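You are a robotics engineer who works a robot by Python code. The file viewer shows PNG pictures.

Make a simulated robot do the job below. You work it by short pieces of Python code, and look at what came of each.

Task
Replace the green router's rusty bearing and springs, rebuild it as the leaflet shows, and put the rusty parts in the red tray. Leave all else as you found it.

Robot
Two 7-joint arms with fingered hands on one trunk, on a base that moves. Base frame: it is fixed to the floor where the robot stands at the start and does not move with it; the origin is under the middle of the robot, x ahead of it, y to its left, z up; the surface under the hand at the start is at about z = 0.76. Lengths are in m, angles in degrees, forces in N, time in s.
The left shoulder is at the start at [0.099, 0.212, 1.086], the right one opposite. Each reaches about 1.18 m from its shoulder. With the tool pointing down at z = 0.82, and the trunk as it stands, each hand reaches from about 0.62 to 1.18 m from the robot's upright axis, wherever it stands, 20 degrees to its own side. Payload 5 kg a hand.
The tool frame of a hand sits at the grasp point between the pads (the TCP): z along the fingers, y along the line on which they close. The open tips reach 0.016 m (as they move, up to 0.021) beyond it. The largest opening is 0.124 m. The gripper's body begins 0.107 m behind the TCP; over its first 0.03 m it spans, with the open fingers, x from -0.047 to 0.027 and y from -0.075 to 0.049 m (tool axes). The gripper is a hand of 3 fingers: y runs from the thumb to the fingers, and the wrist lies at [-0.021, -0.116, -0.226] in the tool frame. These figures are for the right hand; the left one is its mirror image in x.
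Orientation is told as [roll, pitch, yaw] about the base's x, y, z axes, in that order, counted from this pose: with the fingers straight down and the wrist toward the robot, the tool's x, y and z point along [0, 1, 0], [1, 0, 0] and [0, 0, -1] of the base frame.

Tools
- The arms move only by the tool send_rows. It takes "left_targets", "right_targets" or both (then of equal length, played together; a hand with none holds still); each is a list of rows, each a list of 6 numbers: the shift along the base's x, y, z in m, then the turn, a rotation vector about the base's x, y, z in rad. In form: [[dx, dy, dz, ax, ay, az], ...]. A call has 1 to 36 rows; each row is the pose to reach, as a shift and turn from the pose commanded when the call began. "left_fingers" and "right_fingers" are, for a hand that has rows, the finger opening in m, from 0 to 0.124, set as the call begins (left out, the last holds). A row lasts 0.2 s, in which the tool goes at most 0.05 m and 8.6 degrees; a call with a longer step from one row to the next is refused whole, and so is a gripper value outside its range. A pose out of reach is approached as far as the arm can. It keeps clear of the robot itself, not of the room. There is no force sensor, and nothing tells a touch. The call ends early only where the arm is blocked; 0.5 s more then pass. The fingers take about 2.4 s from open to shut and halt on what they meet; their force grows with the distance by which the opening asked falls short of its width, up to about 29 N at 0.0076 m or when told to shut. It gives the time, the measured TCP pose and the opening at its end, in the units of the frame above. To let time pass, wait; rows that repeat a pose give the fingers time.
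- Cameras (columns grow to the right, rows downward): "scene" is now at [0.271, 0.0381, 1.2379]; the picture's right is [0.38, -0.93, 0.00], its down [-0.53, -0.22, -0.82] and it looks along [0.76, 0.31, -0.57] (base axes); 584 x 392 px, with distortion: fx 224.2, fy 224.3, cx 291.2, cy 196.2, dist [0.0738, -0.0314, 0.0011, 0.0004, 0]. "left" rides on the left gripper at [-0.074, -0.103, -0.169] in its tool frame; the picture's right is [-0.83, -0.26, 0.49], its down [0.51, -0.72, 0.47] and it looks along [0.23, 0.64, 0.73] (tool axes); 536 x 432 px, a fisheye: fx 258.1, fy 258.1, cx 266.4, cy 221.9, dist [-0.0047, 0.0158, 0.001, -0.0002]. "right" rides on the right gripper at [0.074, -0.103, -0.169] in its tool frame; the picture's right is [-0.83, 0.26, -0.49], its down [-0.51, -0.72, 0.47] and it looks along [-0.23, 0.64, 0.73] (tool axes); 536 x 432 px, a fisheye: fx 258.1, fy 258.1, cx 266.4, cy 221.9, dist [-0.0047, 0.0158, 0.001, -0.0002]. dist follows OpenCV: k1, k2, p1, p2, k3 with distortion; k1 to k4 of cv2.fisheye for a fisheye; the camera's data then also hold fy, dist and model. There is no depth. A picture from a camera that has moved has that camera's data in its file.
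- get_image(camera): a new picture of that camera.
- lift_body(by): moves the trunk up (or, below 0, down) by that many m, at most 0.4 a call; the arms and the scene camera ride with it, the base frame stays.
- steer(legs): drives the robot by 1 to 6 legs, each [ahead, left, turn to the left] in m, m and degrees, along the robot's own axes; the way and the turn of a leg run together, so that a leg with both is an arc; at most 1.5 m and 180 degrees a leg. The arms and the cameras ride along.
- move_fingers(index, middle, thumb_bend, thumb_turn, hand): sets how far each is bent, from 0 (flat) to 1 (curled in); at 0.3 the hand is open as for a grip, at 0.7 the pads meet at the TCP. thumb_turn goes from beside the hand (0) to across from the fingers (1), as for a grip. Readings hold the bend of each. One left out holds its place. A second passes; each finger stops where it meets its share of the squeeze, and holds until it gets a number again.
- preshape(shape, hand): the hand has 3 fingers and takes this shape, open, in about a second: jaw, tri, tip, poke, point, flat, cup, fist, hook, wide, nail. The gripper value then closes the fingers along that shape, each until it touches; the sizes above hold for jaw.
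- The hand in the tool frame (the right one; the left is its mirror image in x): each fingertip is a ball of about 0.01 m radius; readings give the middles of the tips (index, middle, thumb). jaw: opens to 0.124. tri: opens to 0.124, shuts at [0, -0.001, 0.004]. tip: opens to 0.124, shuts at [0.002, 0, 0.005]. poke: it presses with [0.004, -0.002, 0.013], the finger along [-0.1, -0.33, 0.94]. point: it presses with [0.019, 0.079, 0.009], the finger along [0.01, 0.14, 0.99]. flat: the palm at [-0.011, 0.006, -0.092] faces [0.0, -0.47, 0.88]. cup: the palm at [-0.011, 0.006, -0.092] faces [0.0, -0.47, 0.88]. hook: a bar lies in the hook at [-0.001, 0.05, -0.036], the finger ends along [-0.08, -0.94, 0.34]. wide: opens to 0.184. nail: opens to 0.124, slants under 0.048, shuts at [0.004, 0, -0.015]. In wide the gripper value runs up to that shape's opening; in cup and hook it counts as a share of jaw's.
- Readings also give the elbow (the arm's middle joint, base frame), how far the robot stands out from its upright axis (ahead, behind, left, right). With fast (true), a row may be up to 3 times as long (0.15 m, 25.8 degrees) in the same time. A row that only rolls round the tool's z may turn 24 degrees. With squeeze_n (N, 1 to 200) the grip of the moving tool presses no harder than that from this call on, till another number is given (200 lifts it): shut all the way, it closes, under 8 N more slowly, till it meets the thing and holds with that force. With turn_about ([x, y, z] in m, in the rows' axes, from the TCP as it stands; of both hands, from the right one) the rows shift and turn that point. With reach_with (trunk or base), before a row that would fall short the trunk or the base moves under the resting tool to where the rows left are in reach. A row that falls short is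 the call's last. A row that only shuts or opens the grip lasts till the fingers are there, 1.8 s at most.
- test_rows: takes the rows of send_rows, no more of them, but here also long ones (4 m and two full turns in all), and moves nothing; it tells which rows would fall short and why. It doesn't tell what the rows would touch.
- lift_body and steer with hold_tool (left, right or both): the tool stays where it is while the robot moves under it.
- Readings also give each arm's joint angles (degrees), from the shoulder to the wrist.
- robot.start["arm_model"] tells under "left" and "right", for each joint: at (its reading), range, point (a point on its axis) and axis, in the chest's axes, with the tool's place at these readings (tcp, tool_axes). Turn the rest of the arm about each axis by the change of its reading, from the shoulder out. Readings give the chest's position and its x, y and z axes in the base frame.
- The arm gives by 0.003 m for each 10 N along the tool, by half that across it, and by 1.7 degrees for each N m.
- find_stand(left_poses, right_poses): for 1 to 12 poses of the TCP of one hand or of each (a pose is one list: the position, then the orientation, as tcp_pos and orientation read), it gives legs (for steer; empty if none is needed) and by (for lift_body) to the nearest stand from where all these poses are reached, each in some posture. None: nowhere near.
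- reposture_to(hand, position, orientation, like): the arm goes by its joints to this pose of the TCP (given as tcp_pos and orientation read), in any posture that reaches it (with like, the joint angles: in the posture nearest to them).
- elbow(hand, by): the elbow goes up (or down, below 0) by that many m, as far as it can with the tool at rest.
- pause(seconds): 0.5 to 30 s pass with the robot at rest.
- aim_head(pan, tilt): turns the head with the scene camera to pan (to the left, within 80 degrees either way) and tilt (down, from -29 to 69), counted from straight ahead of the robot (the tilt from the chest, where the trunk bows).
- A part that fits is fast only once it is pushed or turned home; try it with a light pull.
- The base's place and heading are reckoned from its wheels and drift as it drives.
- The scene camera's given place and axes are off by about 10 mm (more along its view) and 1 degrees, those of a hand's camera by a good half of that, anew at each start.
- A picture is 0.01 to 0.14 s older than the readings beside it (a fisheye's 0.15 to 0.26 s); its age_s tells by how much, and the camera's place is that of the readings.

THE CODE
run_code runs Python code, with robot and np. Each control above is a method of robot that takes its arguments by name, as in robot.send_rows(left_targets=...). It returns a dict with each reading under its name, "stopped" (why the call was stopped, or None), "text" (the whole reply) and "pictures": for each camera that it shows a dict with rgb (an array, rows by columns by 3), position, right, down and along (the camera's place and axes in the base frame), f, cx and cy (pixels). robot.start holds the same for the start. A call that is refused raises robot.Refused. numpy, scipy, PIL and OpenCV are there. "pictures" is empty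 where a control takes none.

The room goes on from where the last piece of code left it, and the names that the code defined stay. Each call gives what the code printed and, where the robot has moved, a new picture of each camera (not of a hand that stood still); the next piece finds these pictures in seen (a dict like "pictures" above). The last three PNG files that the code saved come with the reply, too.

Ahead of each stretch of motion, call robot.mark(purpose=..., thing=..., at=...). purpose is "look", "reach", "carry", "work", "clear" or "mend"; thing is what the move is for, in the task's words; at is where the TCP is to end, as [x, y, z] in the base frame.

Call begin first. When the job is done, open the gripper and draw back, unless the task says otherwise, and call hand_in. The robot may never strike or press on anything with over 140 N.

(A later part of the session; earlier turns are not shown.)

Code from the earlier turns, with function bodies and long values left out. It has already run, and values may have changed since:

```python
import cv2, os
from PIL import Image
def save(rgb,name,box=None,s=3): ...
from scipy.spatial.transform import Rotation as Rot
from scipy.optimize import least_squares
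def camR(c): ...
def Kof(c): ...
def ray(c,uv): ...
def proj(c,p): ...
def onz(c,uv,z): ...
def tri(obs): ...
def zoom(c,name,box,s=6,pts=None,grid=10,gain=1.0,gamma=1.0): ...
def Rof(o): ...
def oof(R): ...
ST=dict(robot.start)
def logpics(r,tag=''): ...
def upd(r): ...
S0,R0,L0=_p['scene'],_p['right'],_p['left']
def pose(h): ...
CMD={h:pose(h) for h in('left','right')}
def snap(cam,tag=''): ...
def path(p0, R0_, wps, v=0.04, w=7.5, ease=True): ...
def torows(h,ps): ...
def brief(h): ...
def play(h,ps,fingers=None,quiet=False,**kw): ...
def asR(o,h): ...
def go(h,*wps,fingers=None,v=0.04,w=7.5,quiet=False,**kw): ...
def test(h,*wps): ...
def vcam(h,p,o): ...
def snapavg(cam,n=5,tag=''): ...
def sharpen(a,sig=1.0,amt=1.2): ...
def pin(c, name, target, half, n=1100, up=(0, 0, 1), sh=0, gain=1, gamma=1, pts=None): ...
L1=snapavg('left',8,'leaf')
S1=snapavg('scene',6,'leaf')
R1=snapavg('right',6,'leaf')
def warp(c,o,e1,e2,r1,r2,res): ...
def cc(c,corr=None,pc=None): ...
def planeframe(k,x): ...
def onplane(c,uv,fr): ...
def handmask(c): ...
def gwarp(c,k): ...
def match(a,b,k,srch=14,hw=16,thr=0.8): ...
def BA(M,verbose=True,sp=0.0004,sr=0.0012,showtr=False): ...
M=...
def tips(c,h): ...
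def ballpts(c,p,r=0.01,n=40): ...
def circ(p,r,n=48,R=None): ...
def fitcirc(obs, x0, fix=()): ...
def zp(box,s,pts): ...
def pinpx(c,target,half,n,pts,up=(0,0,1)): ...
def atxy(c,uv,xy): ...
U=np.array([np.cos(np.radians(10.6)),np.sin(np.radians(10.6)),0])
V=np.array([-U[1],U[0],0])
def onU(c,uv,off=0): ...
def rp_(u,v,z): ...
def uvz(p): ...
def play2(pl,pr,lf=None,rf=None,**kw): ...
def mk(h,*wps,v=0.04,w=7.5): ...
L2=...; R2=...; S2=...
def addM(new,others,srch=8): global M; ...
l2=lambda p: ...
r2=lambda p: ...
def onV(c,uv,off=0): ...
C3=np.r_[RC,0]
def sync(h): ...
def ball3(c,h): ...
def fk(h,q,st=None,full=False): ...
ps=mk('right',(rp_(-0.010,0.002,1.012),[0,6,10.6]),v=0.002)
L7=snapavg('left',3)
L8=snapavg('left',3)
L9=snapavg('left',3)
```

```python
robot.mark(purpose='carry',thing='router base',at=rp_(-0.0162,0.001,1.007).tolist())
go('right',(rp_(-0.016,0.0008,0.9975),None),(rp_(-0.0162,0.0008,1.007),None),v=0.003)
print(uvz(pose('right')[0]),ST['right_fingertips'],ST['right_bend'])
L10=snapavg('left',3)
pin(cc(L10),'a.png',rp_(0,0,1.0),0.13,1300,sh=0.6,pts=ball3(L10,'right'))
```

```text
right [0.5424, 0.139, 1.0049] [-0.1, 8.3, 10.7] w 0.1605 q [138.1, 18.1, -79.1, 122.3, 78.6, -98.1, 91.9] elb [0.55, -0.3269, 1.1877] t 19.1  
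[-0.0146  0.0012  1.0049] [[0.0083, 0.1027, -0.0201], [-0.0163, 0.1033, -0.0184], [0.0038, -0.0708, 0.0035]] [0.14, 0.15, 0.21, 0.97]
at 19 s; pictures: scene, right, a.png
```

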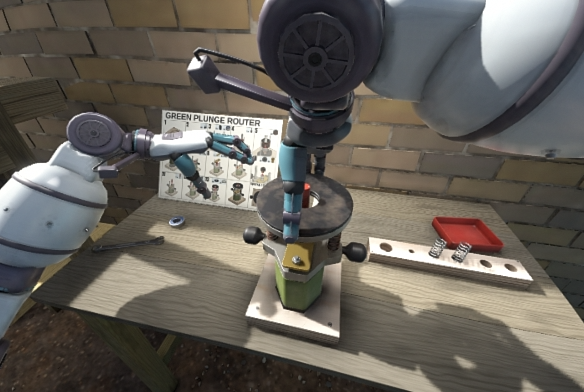

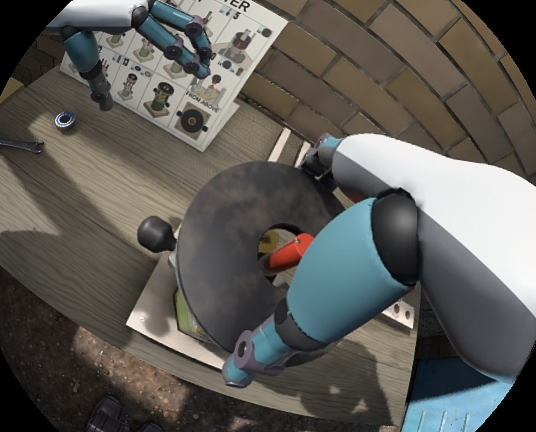

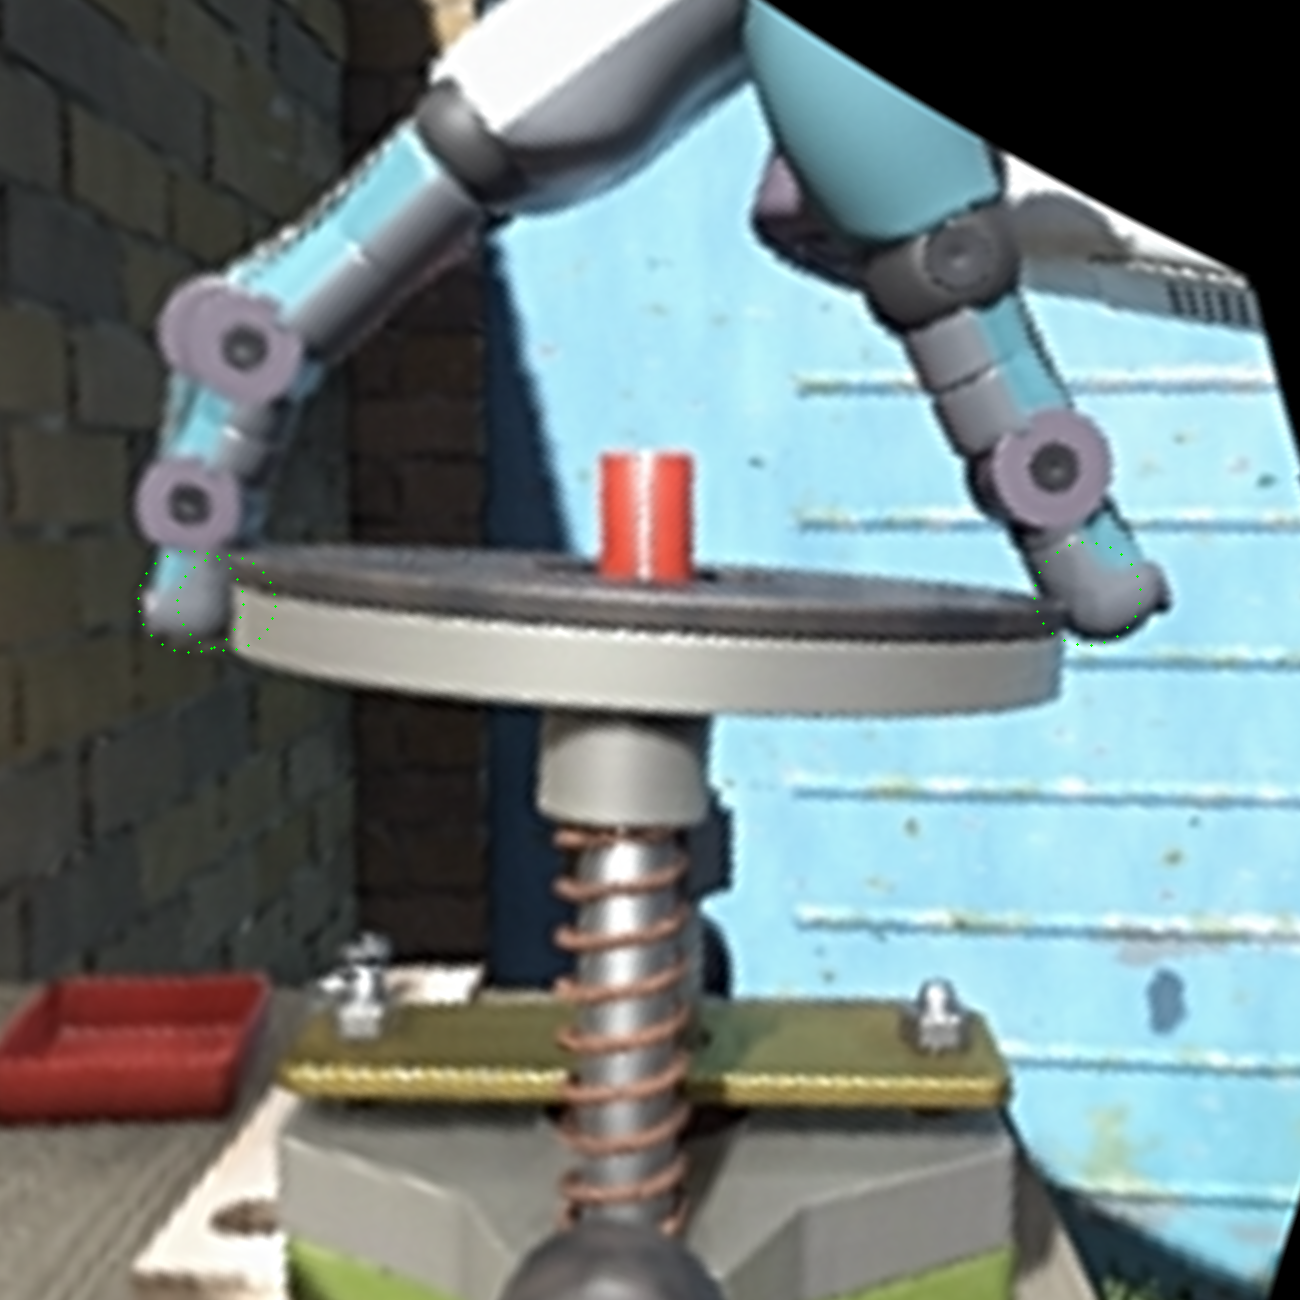

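```python
robot.mark(purpose='mend',thing='router base',at=rp_(-0.012,0.001,0.998).tolist())
go('right',(rp_(-0.0155,0.0008,0.9995),None),v=0.004)
ps=mk('right',(rp_(-0.011,0.0008,1.0),None),v=0.003)
play('right',ps+[ps[-1]]*2,fingers=0.184)
L11=snapavg('left',3)
pin(cc(L11),'a.png',rp_(0,0,0.93),0.15,1100,sh=0.6)
LAM=45; WJ=0.04
def twohand(u,v,z,gap,dyaw=0):
    # fingertip-pair centre at distance gap from the disc centre, on each side
    out={}
    Q=Rot.from_euler('z',dyaw,degrees=True).as_matrix()
    for h,sg in(('left',1),('right',-1)):
        R=Q@Rof([0,LAM,10.6+sg*90]); tipm=np.array([sg*0.0037,WJ/2+0.0102,0.008])
        out[h]=(rp_(u,v,z)+Q@(sg*gap*V)-R@tipm,R)
    return out
for h in('left','right'):
    wp=[twohand(0,0,1.09,0.12)[h],twohand(0,0,1.0,0.09)[h],twohand(0,0,1.06,0.085)[h],twohand(0.2,-0.03,1.06,0.085)[h],twohand(0.305,-0.03,0.79,0.085)[h]]
    print(wp[1][0]); test(h,*(([(rp_(-0.01,0,1.08),None)] if h=='right' else [])+wp))
```

```text
right [0.5409, 0.1404, 1.0033] [0.0, 7.8, 10.4] w 0.1608 q [137.9, 18.0, -79.3, 122.5, 77.9, -98.1, 92.3] elb [0.5547, -0.326, 1.1869] t 20.0  
right [0.5446, 0.1405, 1.0014] [-0.1, 7.6, 10.6] w 0.1771 q [137.7, 18.1, -79.6, 122.3, 77.3, -97.8, 91.9] elb [0.5564, -0.3282, 1.1844] t 21.3  
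[0.547  0.2142 1.027 ]
every row is in reach
left fingertips at the last pose, as now bent (base frame): [[0.853, 0.285, 0.763], [0.829, 0.281, 0.762], [0.863, 0.186, 0.866]]
[0.5743 0.0681 1.027 ]
every row is in reach
right fingertips at the last pose, as now bent (base frame): [[0.903, 0.018, 0.758], [0.879, 0.014, 0.758], [0.867, 0.157, 0.9]]
at 21 s; pictures: scene, right, a.png
```

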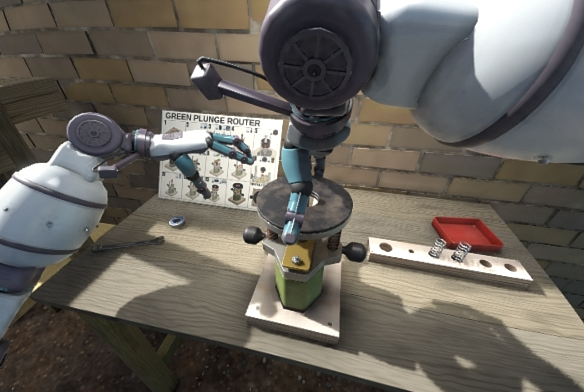

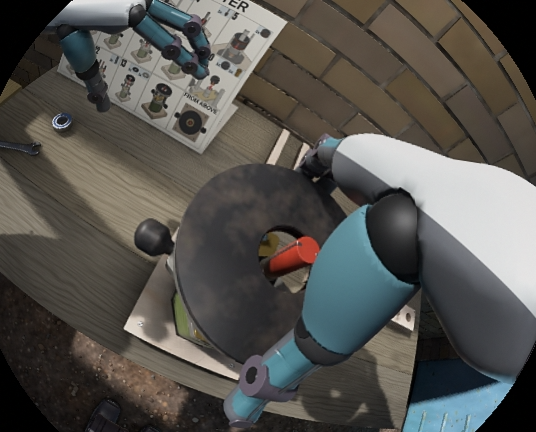

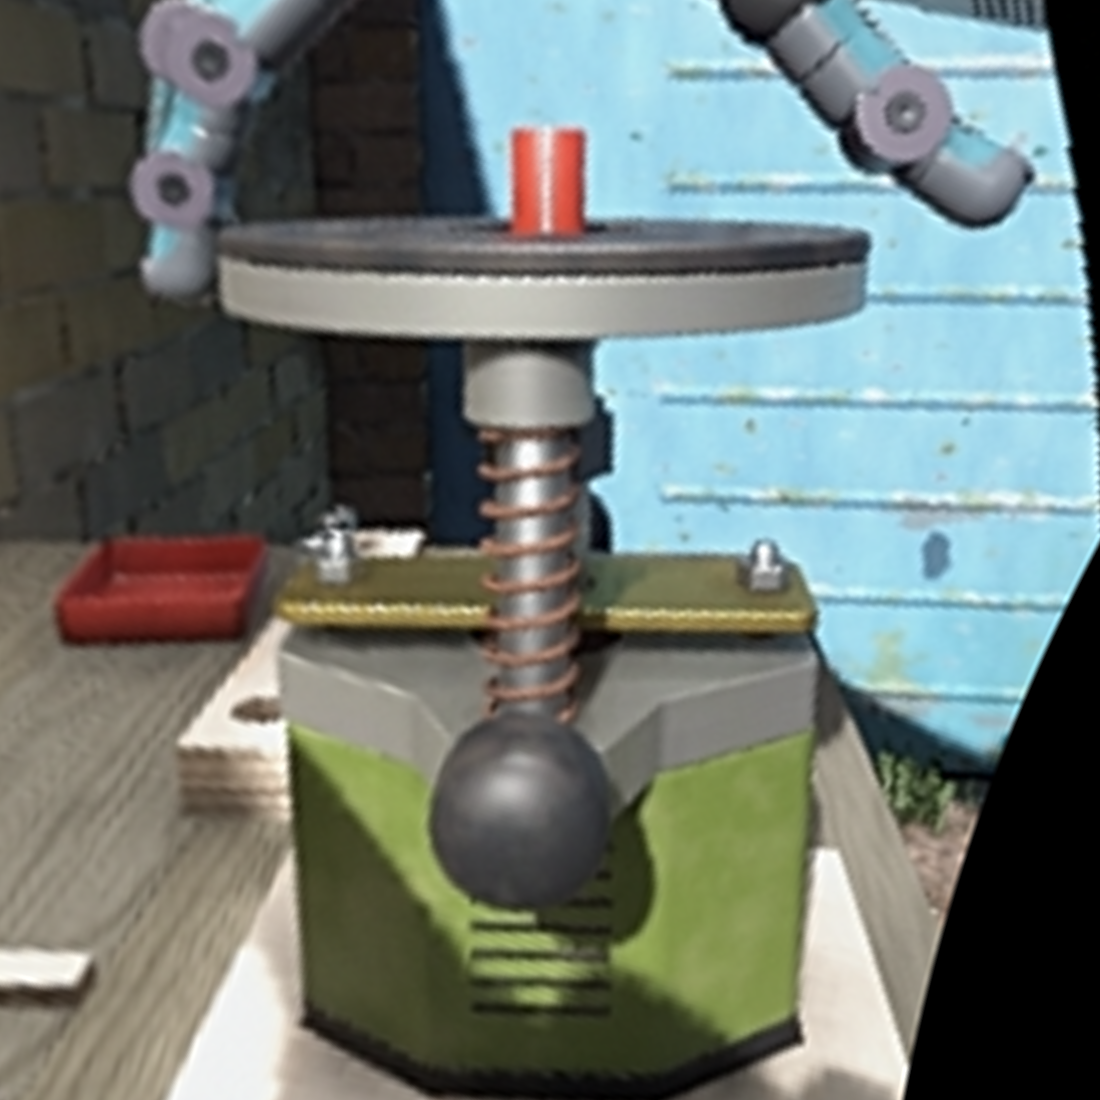

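```python
def test2(pl,pr):
    n=max(len(pl),len(pr)); pl=pl+[pl[-1]]*(n-len(pl)); pr=pr+[pr[-1]]*(n-len(pr))
    r=robot.test_rows(left_targets=torows('left',pl),right_targets=torows('right',pr)); print(n,r['text']); return 'every row' in r['text']
robot.mark(purpose='mend',thing='router base',at=rp_(-0.01,0,1.075).tolist())
go('right',(rp_(-0.008,0,1.02),[0,5,10.6]),(rp_(-0.005,-0.01,1.08),[0,5,5]),v=0.03)
upd(robot.preshape(shape='jaw',hand='right'))
A=twohand(0.001,0,1.075,0.125); Bq=twohand(0.001,0,1.005,0.105)
pl=mk('left',([0.60,0.37,1.06],[0,0,30]),A['left'],Bq['left'],w=8); pr=mk('right',A['right'],Bq['right'],w=6,v=0.03)
test2(pl,pr)
```

```text
right [0.5526, 0.1304, 1.0818] [0.1, 4.9, 5.1] w 0.1832 q [147.1, 19.0, -78.5, 119.1, 84.1, -99.0, 94.1] elb [0.5327, -0.3346, 1.2543] t 22.7  
24 every row is in reach
left fingertips at the last pose, as now bent (base frame): [[0.545, 0.278, 0.978], [0.521, 0.274, 0.977], [0.555, 0.179, 1.081]]
right fingertips at the last pose, as now bent (base frame): [[0.595, 0.007, 0.979], [0.571, 0.002, 0.977], [0.569, 0.106, 1.082]]
at 24 s; pictures: scene, right
```

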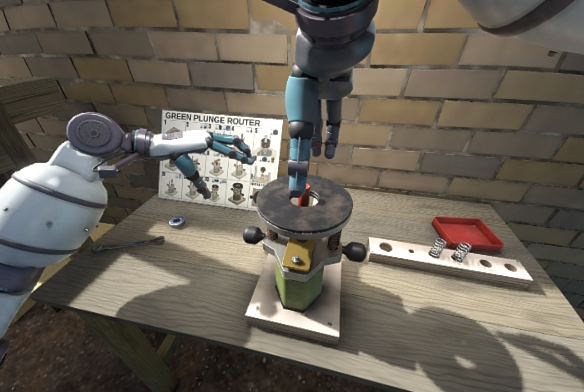

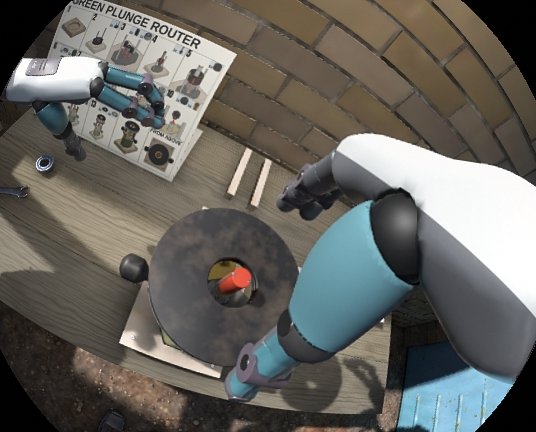

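```python
L12=snapavg('left',4); R12=snapavg('right',4); S12=snapavg('scene',4)
robot.mark(purpose='reach',thing='router base',at=Bq['right'][0].tolist())
play2(pl,pr,lf=WJ,rf=WJ)
for h in('left','right'):
    p,R=pose(h); print(h,CMD[h][0],ST[h+'_fingertips'],np.array([uvz(q) for q in p+np.array(ST[h+'_fingertips'])@R.T]))
print(ST['chest position'])
L13=snapavg('left',4); R13=snapavg('right',4); S13=snapavg('scene',4)
```

```text
left [0.5433, 0.2304, 1.0308] [0.3, 45.1, 100.6] w 0.0402 q [137.5, 71.3, -74.9, 129.2, 112.4, -99.6, 162.5] elb [0.281, 0.6505, 1.1329] t 29.2  
right [0.5782, 0.0546, 1.0322] [-0.3, 45.2, -79.5] w 0.0396 q [141.4, 34.8, -82.3, 117.0, 111.1, -90.8, 164.1] elb [0.499, -0.4547, 1.1975] t 29.2  
left [0.5452 0.2291 1.032 ] [[-0.0076, 0.03, 0.0051], [0.0153, 0.0296, 0.0056], [-0.0001, -0.0313, 0.0026]] [[ 0.0106  0.1084  1.0059]
 [-0.0123  0.1079  1.0059]
 [ 0.0032  0.067   1.0511]]
right [0.578  0.0536 1.032 ] [[0.0091, 0.0294, 0.0048], [-0.0157, 0.0303, 0.0051], [-0.0002, -0.0291, 0.0041]] [[ 0.0141 -0.1056  1.0079]
 [-0.0107 -0.1061  1.0072]
 [ 0.0049 -0.0649  1.05  ]]
[0.0823, 0.0008, 1.0955]
at 29 s; pictures: scene, right, left
```

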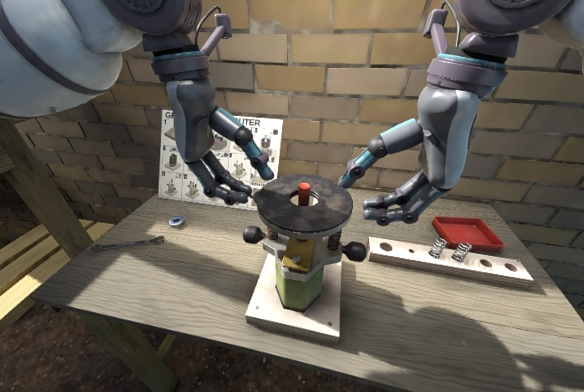

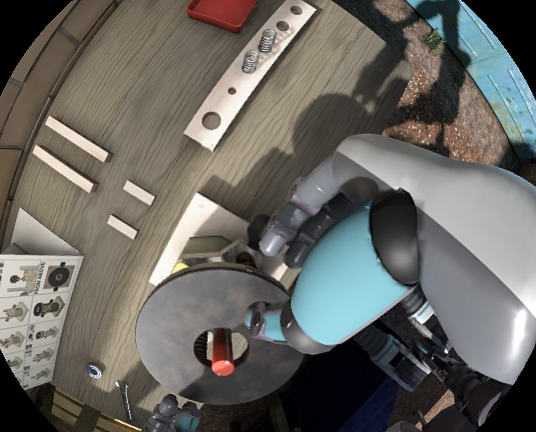

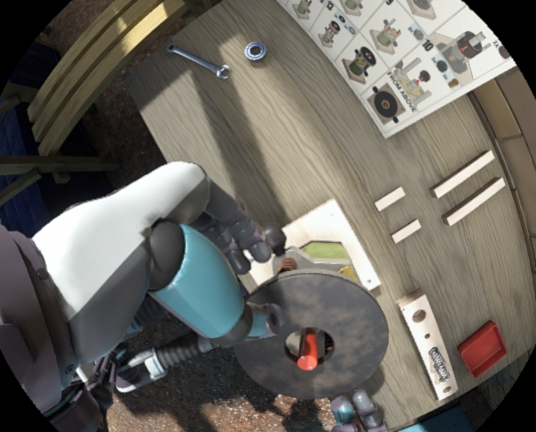

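```python
addM(L13,[S1,R1,L0,L1,L2,R2],6); addM(R13,[S1,R1,L0,L1,L2,R2,L13],6)
M=[m for m in M if not (m[2]=='table' and 2 in m[:2])]
BA(M)
from scipy.ndimage import map_coordinates, gaussian_filter
def edgepts(c,P3,Pn,srch=3.0,minm=6,sign=0,mask=True):
    # P3 model points, Pn the same pushed outward; returns subpixel edge pixels, normals, ok
    u=np.atleast_2d(proj(c,P3)); n=Pn if Pn.shape[1]==2 else np.atleast_2d(proj(c,Pn))-u; n=n/np.linalg.norm(n,axis=1)[:,None]
    s=np.arange(-srch-0.5,srch+0.51,0.25); X=u[:,None,:]+s[None,:,None]*n[:,None,:]
    rgb=np.asarray(c['rgb']).astype(float)
    pr=np.stack([map_coordinates(rgb[...,k],[X[...,1],X[...,0]],order=3,mode='nearest') for k in range(3)],-1)
    g=pr[:,4:]-pr[:,:-4]; m=np.linalg.norm(g,axis=2)/np.sqrt(3)
    if sign: m=m*(np.sign(g.sum(2))==sign)
    j=m.argmax(1); ok=(m.max(1)>minm)&(j>0)&(j<m.shape[1]-1); j=np.clip(j,1,m.shape[1]-2); I=np.arange(len(j))
    a,b,d=m[I,j-1],m[I,j],m[I,j+1]; t=s[2:-2][j]+0.25*0.5*(a-d)/np.minimum(a-2*b+d,-1e-6)
    e=u+t[:,None]*n
    if mask:
        hm=handmask(c); ii=np.clip(e.round().astype(int),0,[hm.shape[1]-1,hm.shape[0]-1]); ok&=hm[ii[:,1],ii[:,0]]>0
    return e,n,ok
def circn(c,P3):
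    u=proj(c,P3); t=np.roll(u,-1,0)-np.roll(u,1,0); n=np.c_[t[:,1],-t[:,0]]
    if ((u-u.mean(0))*n).sum()<0: n=-n
    return n
def fitedges(cams,model,x0,srchs=(3,2,1.2),scale=0.001,verbose=True,**kw):
    # model(x,c) -> list of (P3, normals2d or P3 outward, keep mask)
    x=np.array(x0,float)
    for sr in srchs:
        D=[]
        for c in cams:
            D.append([(lambda e:(e[0],e[1],e[2]&k))(edgepts(c,P3,Pn,sr,**kw)) for P3,Pn,k in model(x,c)])
        def f(y):
            return np.concatenate([((np.atleast_2d(proj(c,m[0]))-e)*n).sum(1)[ok] for c,d in zip(cams,D) for m,(e,n,ok) in zip(model(y,c),d)])
        s=least_squares(f,x,loss='cauchy',f_scale=0.3,x_scale=scale); x=s.x
    if verbose: print('n',len(s.fun),'med',np.median(abs(s.fun)).round(2))
    return x
def discmodel(x,c):
    R=Rot.from_rotvec([x[4],x[5],0]).as_matrix() if len(x)>4 else None; out=[]
    for r_,dz in((x[3],0),):
        P3=circ(x[:3],r_,120,R); d=P3-x[:3]; far=(d@(c['position']-x[:3]))<0.2*r_*np.linalg.norm((c['position']-x[:3])[:2])
        out.append((P3-[0,0,0.001],circn(c,P3),far))
    return out
for cams in ([L13,R13,S13],[R12,S12,L12,L13,R13],[R2,S2,L2]):
    x=fitedges([cc(c) for c in cams],discmodel,[0.558,0.1405,1.0137,0.08]); print(x,uvz(x[:3]))
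x=fitedges([cc(c) for c in [L13,R13,S13]],discmodel,[0.558,0.1405,1.0137,0.08])
pin(cc(R13),'a.png',rp_(0,0,1.0),0.12,900,up=U,pts=circ(x[:3],x[3])); pin(cc(L13),'b.png',rp_(0,0,1.0),0.12,900,up=U,pts=circ(x[:3],x[3]))
```

```text
(6, 7, 'table', 5, 0.19) (6, 7, 'wall', 21, 0.3) (6, 7, 'leaf', 13, 0.14) (6, 2, 'wall', 21, 0.23) (6, 2, 'leaf', 56, 0.09) (6, 5, 'table', 5, 0.11) (6, 5, 'wall', 17, 0.3) (6, 5, 'leaf', 104, 0.13) (7, 2, 'wall', 14, 0.56) (7, 2, 'leaf', 16, 0.1) (7, 5, 'leaf', 16, 0.11) (2, 5, 'wall', 6, 0.27) (2, 5, 'leaf', 65, 0.1) (6, 8, 'wall', 17, 0.75) (6, 8, 'leaf', 19, 0.09) (7, 8, 'wall', 18, 0.65) (2, 8, 'wall', 5, 0.15) (2, 8, 'leaf', 6, 0.08) (5, 8, 'leaf', 16, 0.07) (6, 9, 'table', 14, 0.3) (6, 9, 'wall', 15, 0.3) (6, 9, 'leaf', 56, 0.11) (7, 9, 'table', 6, 0.51) (7, 9, 'wall', 6, 0.39) (7, 9, 'leaf', 12, 0.1) (2, 9, 'wall', 12, 0.39) (2, 9, 'leaf', 42, 0.09) (5, 9, 'leaf', 65, 0.13) (8, 9, 'wall', 8, 0.38) (6, 23, 'table', 10, 0.29) (6, 23, 'leaf', 41, 0.11) (7, 23, 'table', 14, 0.7) (7, 23, 'leaf', 14, 0.1) (2, 23, 'leaf', 50, 0.06) (5, 23, 'leaf', 51, 0.09) (8, 23, 'table', 9, 1.22) (8, 23, 'leaf', 5, 0.08) (9, 23, 'table', 18, 1.03) (9, 23, 'leaf', 32, 0.09) (6, 24, 'table', 7, 0.42) (6, 24, 'leaf', 34, 0.08) (7, 24, 'table', 58, 0.62) (7, 24, 'leaf', 12, 0.07) (2, 24, 'leaf', 35, 0.09) (5, 24, 'leaf', 43, 0.09) (8, 24, 'leaf', 7, 0.14) (9, 24, 'table', 9, 0.31) (9, 24, 'leaf', 28, 0.05) (23, 24, 'table', 9, 0.31) (23, 24, 'leaf', 35, 0.04) 
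scene [-0.37 -0.15 -0.57] [-6.3  4.9 -5.8] sd [0.08 0.08 0.08] [0.8 0.8 0.9]
left [ 0.59 -0.43 -0.31] [ 2.1 -6.5 -8.6] sd [0.06 0.05 0.06] [0.5 0.4 0.5]
right [ 0.09 -0.2   0.34] [ 1.5  1.2 18.2] sd [0.06 0.06 0.07] [0.5 0.5 0.7]
{'table': array([0.7604]), 'wall': array([1.0553, 0.1884]), 'leaf': array([0.7658, 0.1875, 0.5247])}
n 133 med 0.27
[0.5575 0.141  1.0155 0.0807] [0.0006 0.0004 1.0155]
n 219 med 0.3
[0.5582 0.1412 1.0163 0.0798] [0.0013 0.0004 1.0163]
n 139 med 0.2
[0.5566 0.1414 1.0156 0.0804] [-0.0002  0.001   1.0156]
n 133 med 0.27
at 29 s; pictures: a.png, b.png
```

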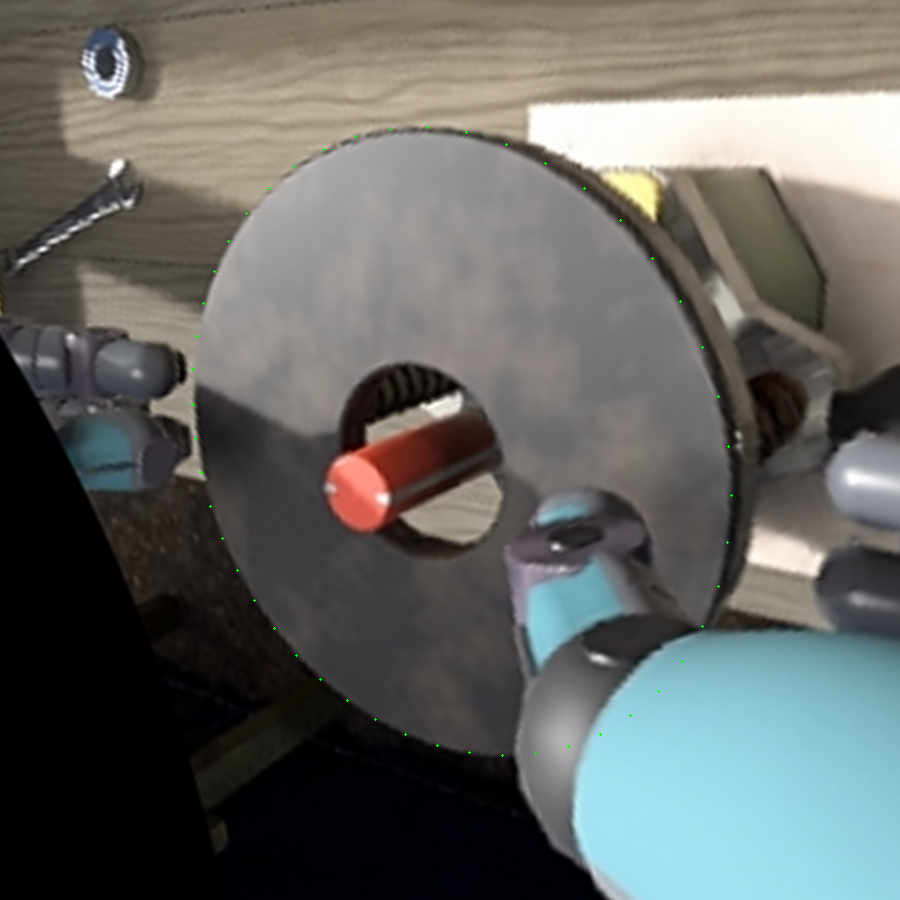

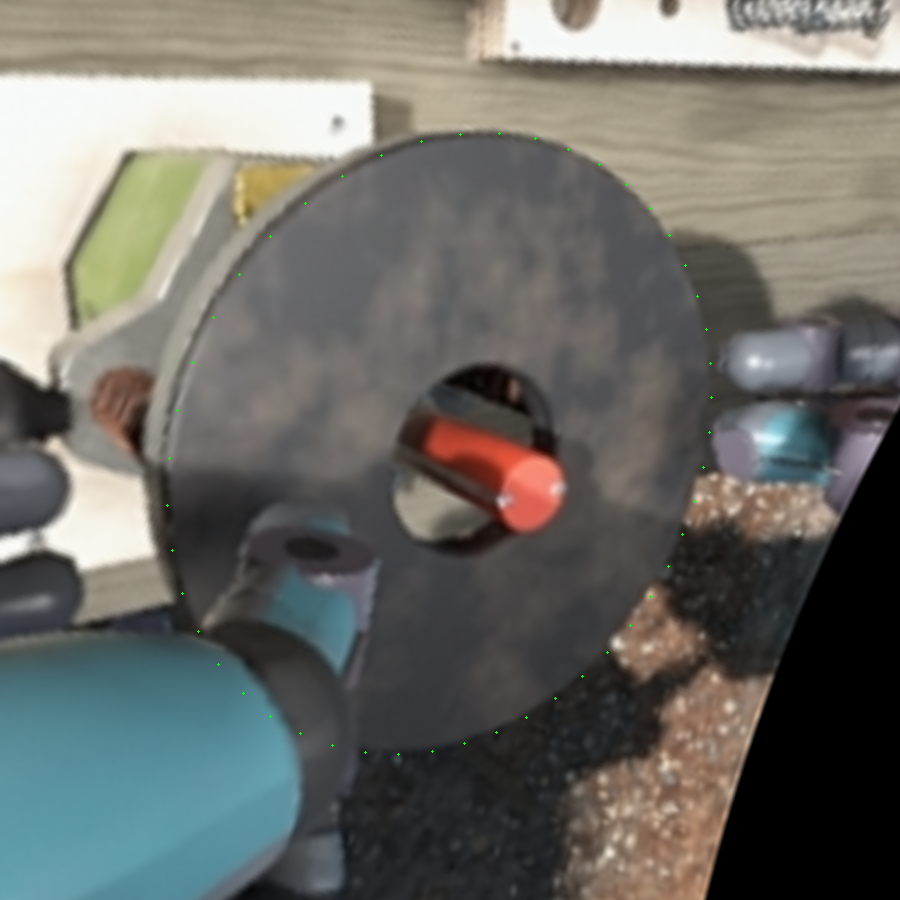

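```python
pin(cc(S13),'a.png',rp_(0,0,1.02),0.19,1300,sh=0.6,gamma=0.8,pts=np.vstack([ball3(S13,'left'),ball3(S13,'right')]))
def topview(c,name,u0,v0,z,half,n=1000,pts=None,gamma=1,sh=0.5):
    g=np.linspace(half,-half,n); Vv,Uu=np.meshgrid(g,g)
    X=C3+(u0+Uu)[...,None]*U+(v0+Vv)[...,None]*V+[0,0,z]
    uv=proj(c,X.reshape(-1,3)).reshape(n,n,2).astype(np.float32)
    im=cv2.remap(sharpen(c['rgb'],1.0,sh),uv[...,0],uv[...,1],cv2.INTER_CUBIC); im=(255*np.clip(im/255,0,1)**gamma).astype(np.uint8)
    st=0.01 if half<0.09 else 0.02
    if half<0.03: st=0.005
    for k in range(-200,200):
        for ax,c0 in((0,v0),(1,u0)):
            t=int(round((half-(k*st-c0))/(2*half)*(n-1)))
            if 0<=t<n:
                if ax==0: cv2.line(im,(t,0),(t,8),(255,255,0)); cv2.putText(im,'%d'%round(k*st*1000),(t-10,20),0,0.35,(255,255,0))
                else: cv2.line(im,(0,t),(8,t),(255,255,0)); cv2.putText(im,'%d'%round(k*st*1000),(10,t+4),0,0.35,(255,255,0))
    if pts is not None:
        for p in np.atleast_2d(pts):
            q=uvz(onz(c,proj(c,p),z)); cv2.circle(im,(int(round((half-(q[1]-v0))/(2*half)*(n-1))),int(round((half-(q[0]-u0))/(2*half)*(n-1)))),1,(0,255,0),-1)
    if name: Image.fromarray(im).save(name)
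    return im
Image.fromarray(np.hstack([topview(cc(c),None,0.3,0,0.784,0.16,700) for c in(L13,R13)])).save('b.png')
```

```text
at 29 s; pictures: a.png, b.png
```

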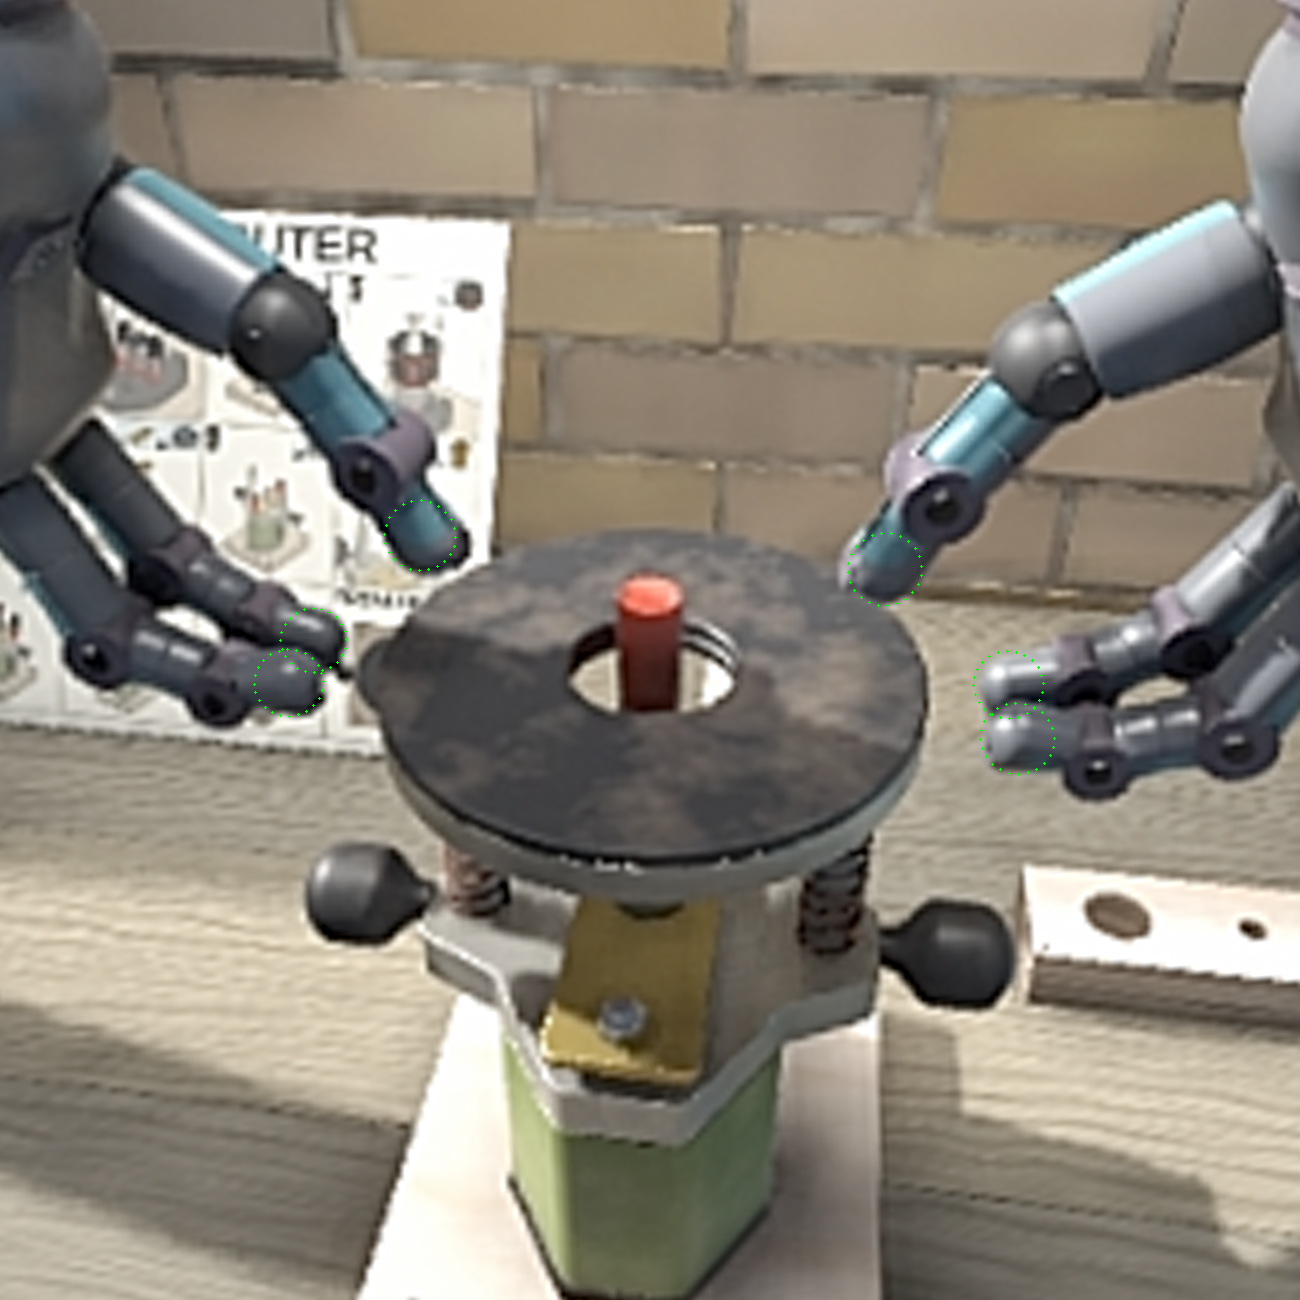

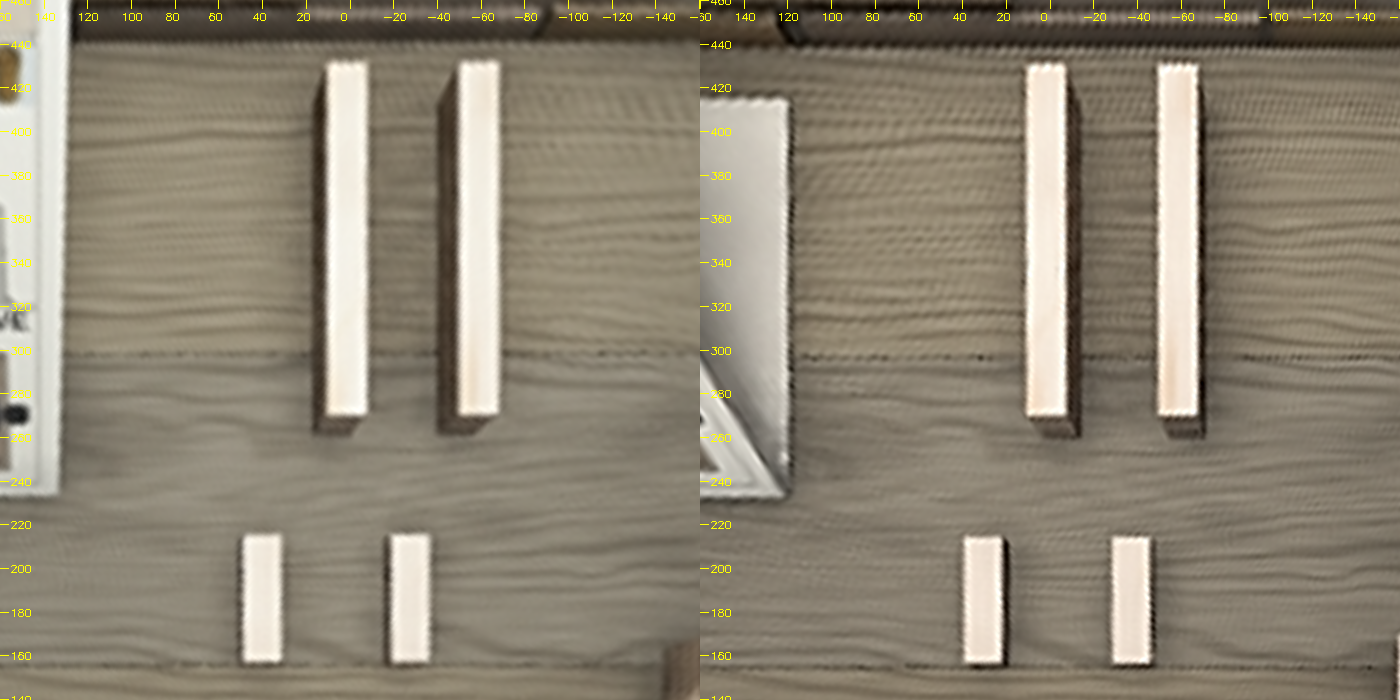

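```python
def tipsnow(h): p,R=pose(h); return p+np.array(ST[h+'_fingertips'])@R.T
def pairuvz(h): return uvz(tipsnow(h)[:2].mean(0))
def W(d): return d[0]*U+d[1]*V+np.array([0,0,d[2]])
PP={}
for h,sg in(('left',1),('right',-1)):
    cur=pairuvz(h); p,R=CMD[h]
    w=[np.array([0.001,0.0005+sg*g,0.997])-cur for g in(0.097,0.0905,0.0852)]
    PP[h]=[(p+W(w[0]*0.55),R),(p+W(w[0]),R),(p+W(w[1]),R),(p+W((w[1]*2+w[2])/3),R),(p+W((w[1]+2*w[2])/3),R),(p+W(w[2]),R)]
    globals()['off_'+h]=pose(h)[0]-p
robot.mark(purpose='reach',thing='router base',at=PP['right'][-1][0].tolist())
play2(PP['left'],PP['right'])
def state2():
    for h in('left','right'):
        d=pose(h)[0]-CMD[h][0]-globals()['off_'+h]
        print(h,'give mm',(np.array([d@U,d@V,d[2]])*1000).round(1),ST[h+'_fingertips'][:2],np.array([uvz(q) for q in tipsnow(h)[:2]]).tolist().__repr__()[:0],[uvz(q) for q in tipsnow(h)[:2]])
state2()
S14=snapavg('scene',3)
pin(cc(S14),'a.png',rp_(0,0,1.0),0.15,1200,sh=0.6,gamma=0.8)
```

```text
left [0.5499, 0.2116, 1.0226] [0.2, 44.9, 100.5] w 0.0411 q [137.4, 69.0, -76.4, 129.5, 111.2, -98.1, 164.6] elb [0.2974, 0.6465, 1.1353] t 30.9  
right [0.5734, 0.074, 1.0221] [-0.3, 44.9, -79.6] w 0.0404 q [140.6, 32.8, -82.9, 117.3, 109.8, -89.8, 166.0] elb [0.5081, -0.4411, 1.1952] t 30.9  
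left give mm [1.2 2.8 0.7] [[-0.0079, 0.0306, 0.0055], [0.015, 0.0305, 0.0052]]  [array([0.014 , 0.089 , 0.9971]), array([-0.0089,  0.0892,  0.9974])]
right give mm [-0.5 -1.2  0.4] [[0.0099, 0.0299, 0.0054], [-0.015, 0.0304, 0.0053]]  [array([ 0.0137, -0.0857,  0.9971]), array([-0.0112, -0.0862,  0.9969])]
at 31 s; pictures: scene, right, left, a.png
```

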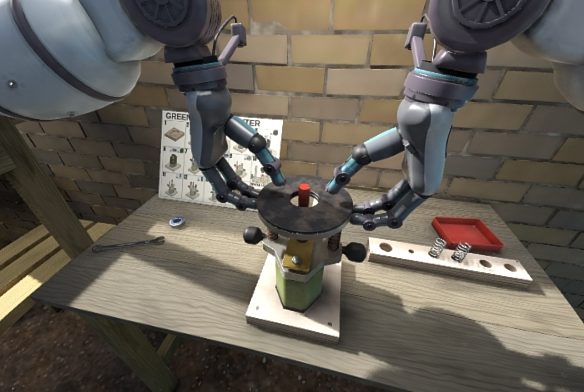

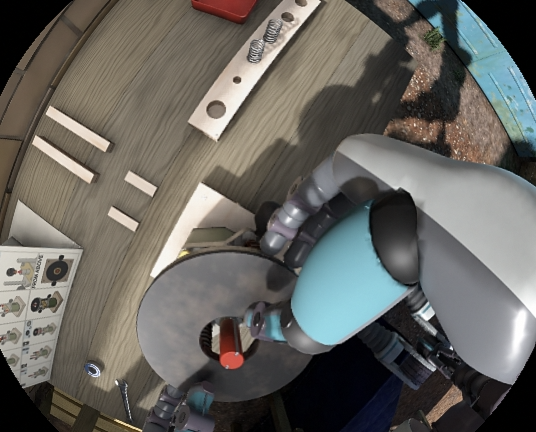

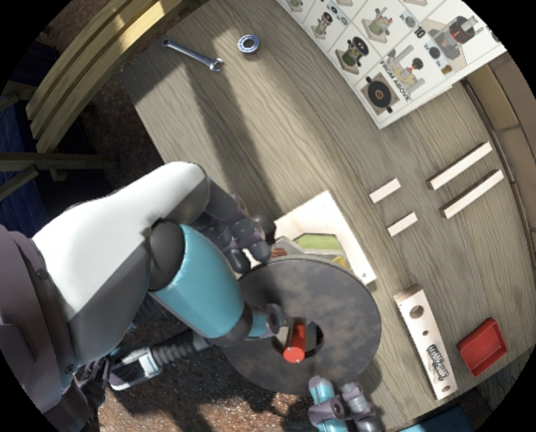

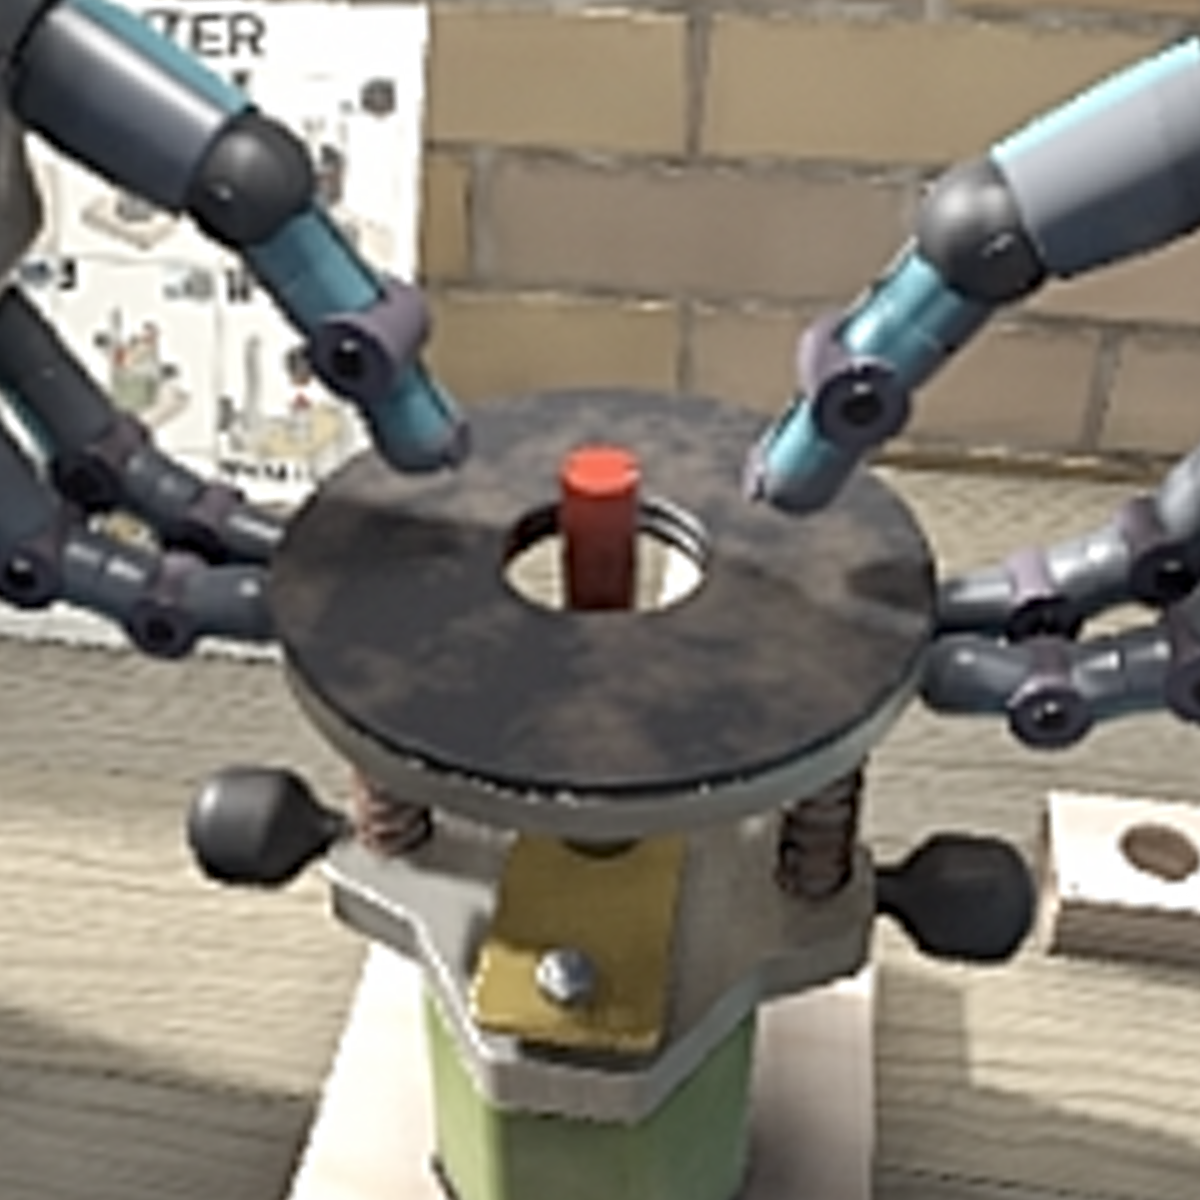

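```python
def both(wps,v=0.03,sq=0.0):
    # wps: shifts (u,v,z) from now; sq: extra squeeze per side
    o={}
    for h,sg in(('left',1),('right',-1)):
        p,R=CMD[h]; ps=path(np.zeros(3),R,[(W(np.array(w)),R) for w in wps],v)
        o[h]=[(p+q-sg*sq*V,R) for q,_ in ps]
    return play2(o['left'],o['right'])
def discfit(x0,cams=None):
    global DP
    DP=[snapavg(k,3) for k in('left','right','scene')]
    def mod(x,c): return discmodel([x[0],x[1],x[2],0.0803,x[3],x[4]],c)
    x=fitedges([cc(c) for c in DP],mod,[*x0,0,0],srchs=(4,2.5,1.5))
    print('disc',uvz(x[:3]),'tilt about U,V deg',np.degrees([x[3]*U[0]+x[4]*U[1],x[3]*V[0]+x[4]*V[1]]).round(1)); return x
xd0=discfit(rp_(0.001,0.0005,1.0155)); DP0=DP; G0={h:CMD[h] for h in CMD}
robot.mark(purpose='carry',thing='router base',at=(CMD['right'][0]+[0,0,0.012]).tolist())
both([(0,0,0.012)],v=0.004,sq=0.001); state2()
xd1=discfit(rp_(0.001,0.0005,1.026))
pin(cc(DP[2]),'a.png',rp_(0,0,1.0),0.15,1200,sh=0.6,gamma=0.8)
```

```text
n 117 med 0.21
disc [ 0.0012 -0.0004  1.0156] tilt about U,V deg [0.2 0.2]
left [0.5498, 0.2103, 1.0326] [0.3, 44.7, 100.6] w 0.041 q [138.1, 68.3, -75.7, 128.8, 112.2, -99.3, 164.9] elb [0.3016, 0.6408, 1.1362] t 32.4  
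right [0.5753, 0.0738, 1.0323] [-0.4, 44.7, -79.8] w 0.0405 q [141.2, 32.5, -82.3, 116.5, 110.8, -90.7, 165.9] elb [0.5057, -0.4402, 1.2015] t 32.4  
left give mm [ 0.9  2.5 -1.3] [[-0.0091, 0.0312, 0.0053], [0.0161, 0.0297, 0.0047]]  [array([0.0148, 0.0883, 1.0069]), array([-0.0104,  0.0878,  1.0084])]
right give mm [ 1.4 -2.8 -1.4] [[0.0086, 0.0314, 0.0051], [-0.015, 0.0304, 0.0053]]  [array([ 0.0142, -0.0877,  1.0065]), array([-0.0094, -0.0868,  1.0072])]
n 122 med 0.28
disc [-0.0002  0.0004  1.0219] tilt about U,V deg [-0.2 -0.2]
at 32 s; pictures: scene, right, left, a.png
```

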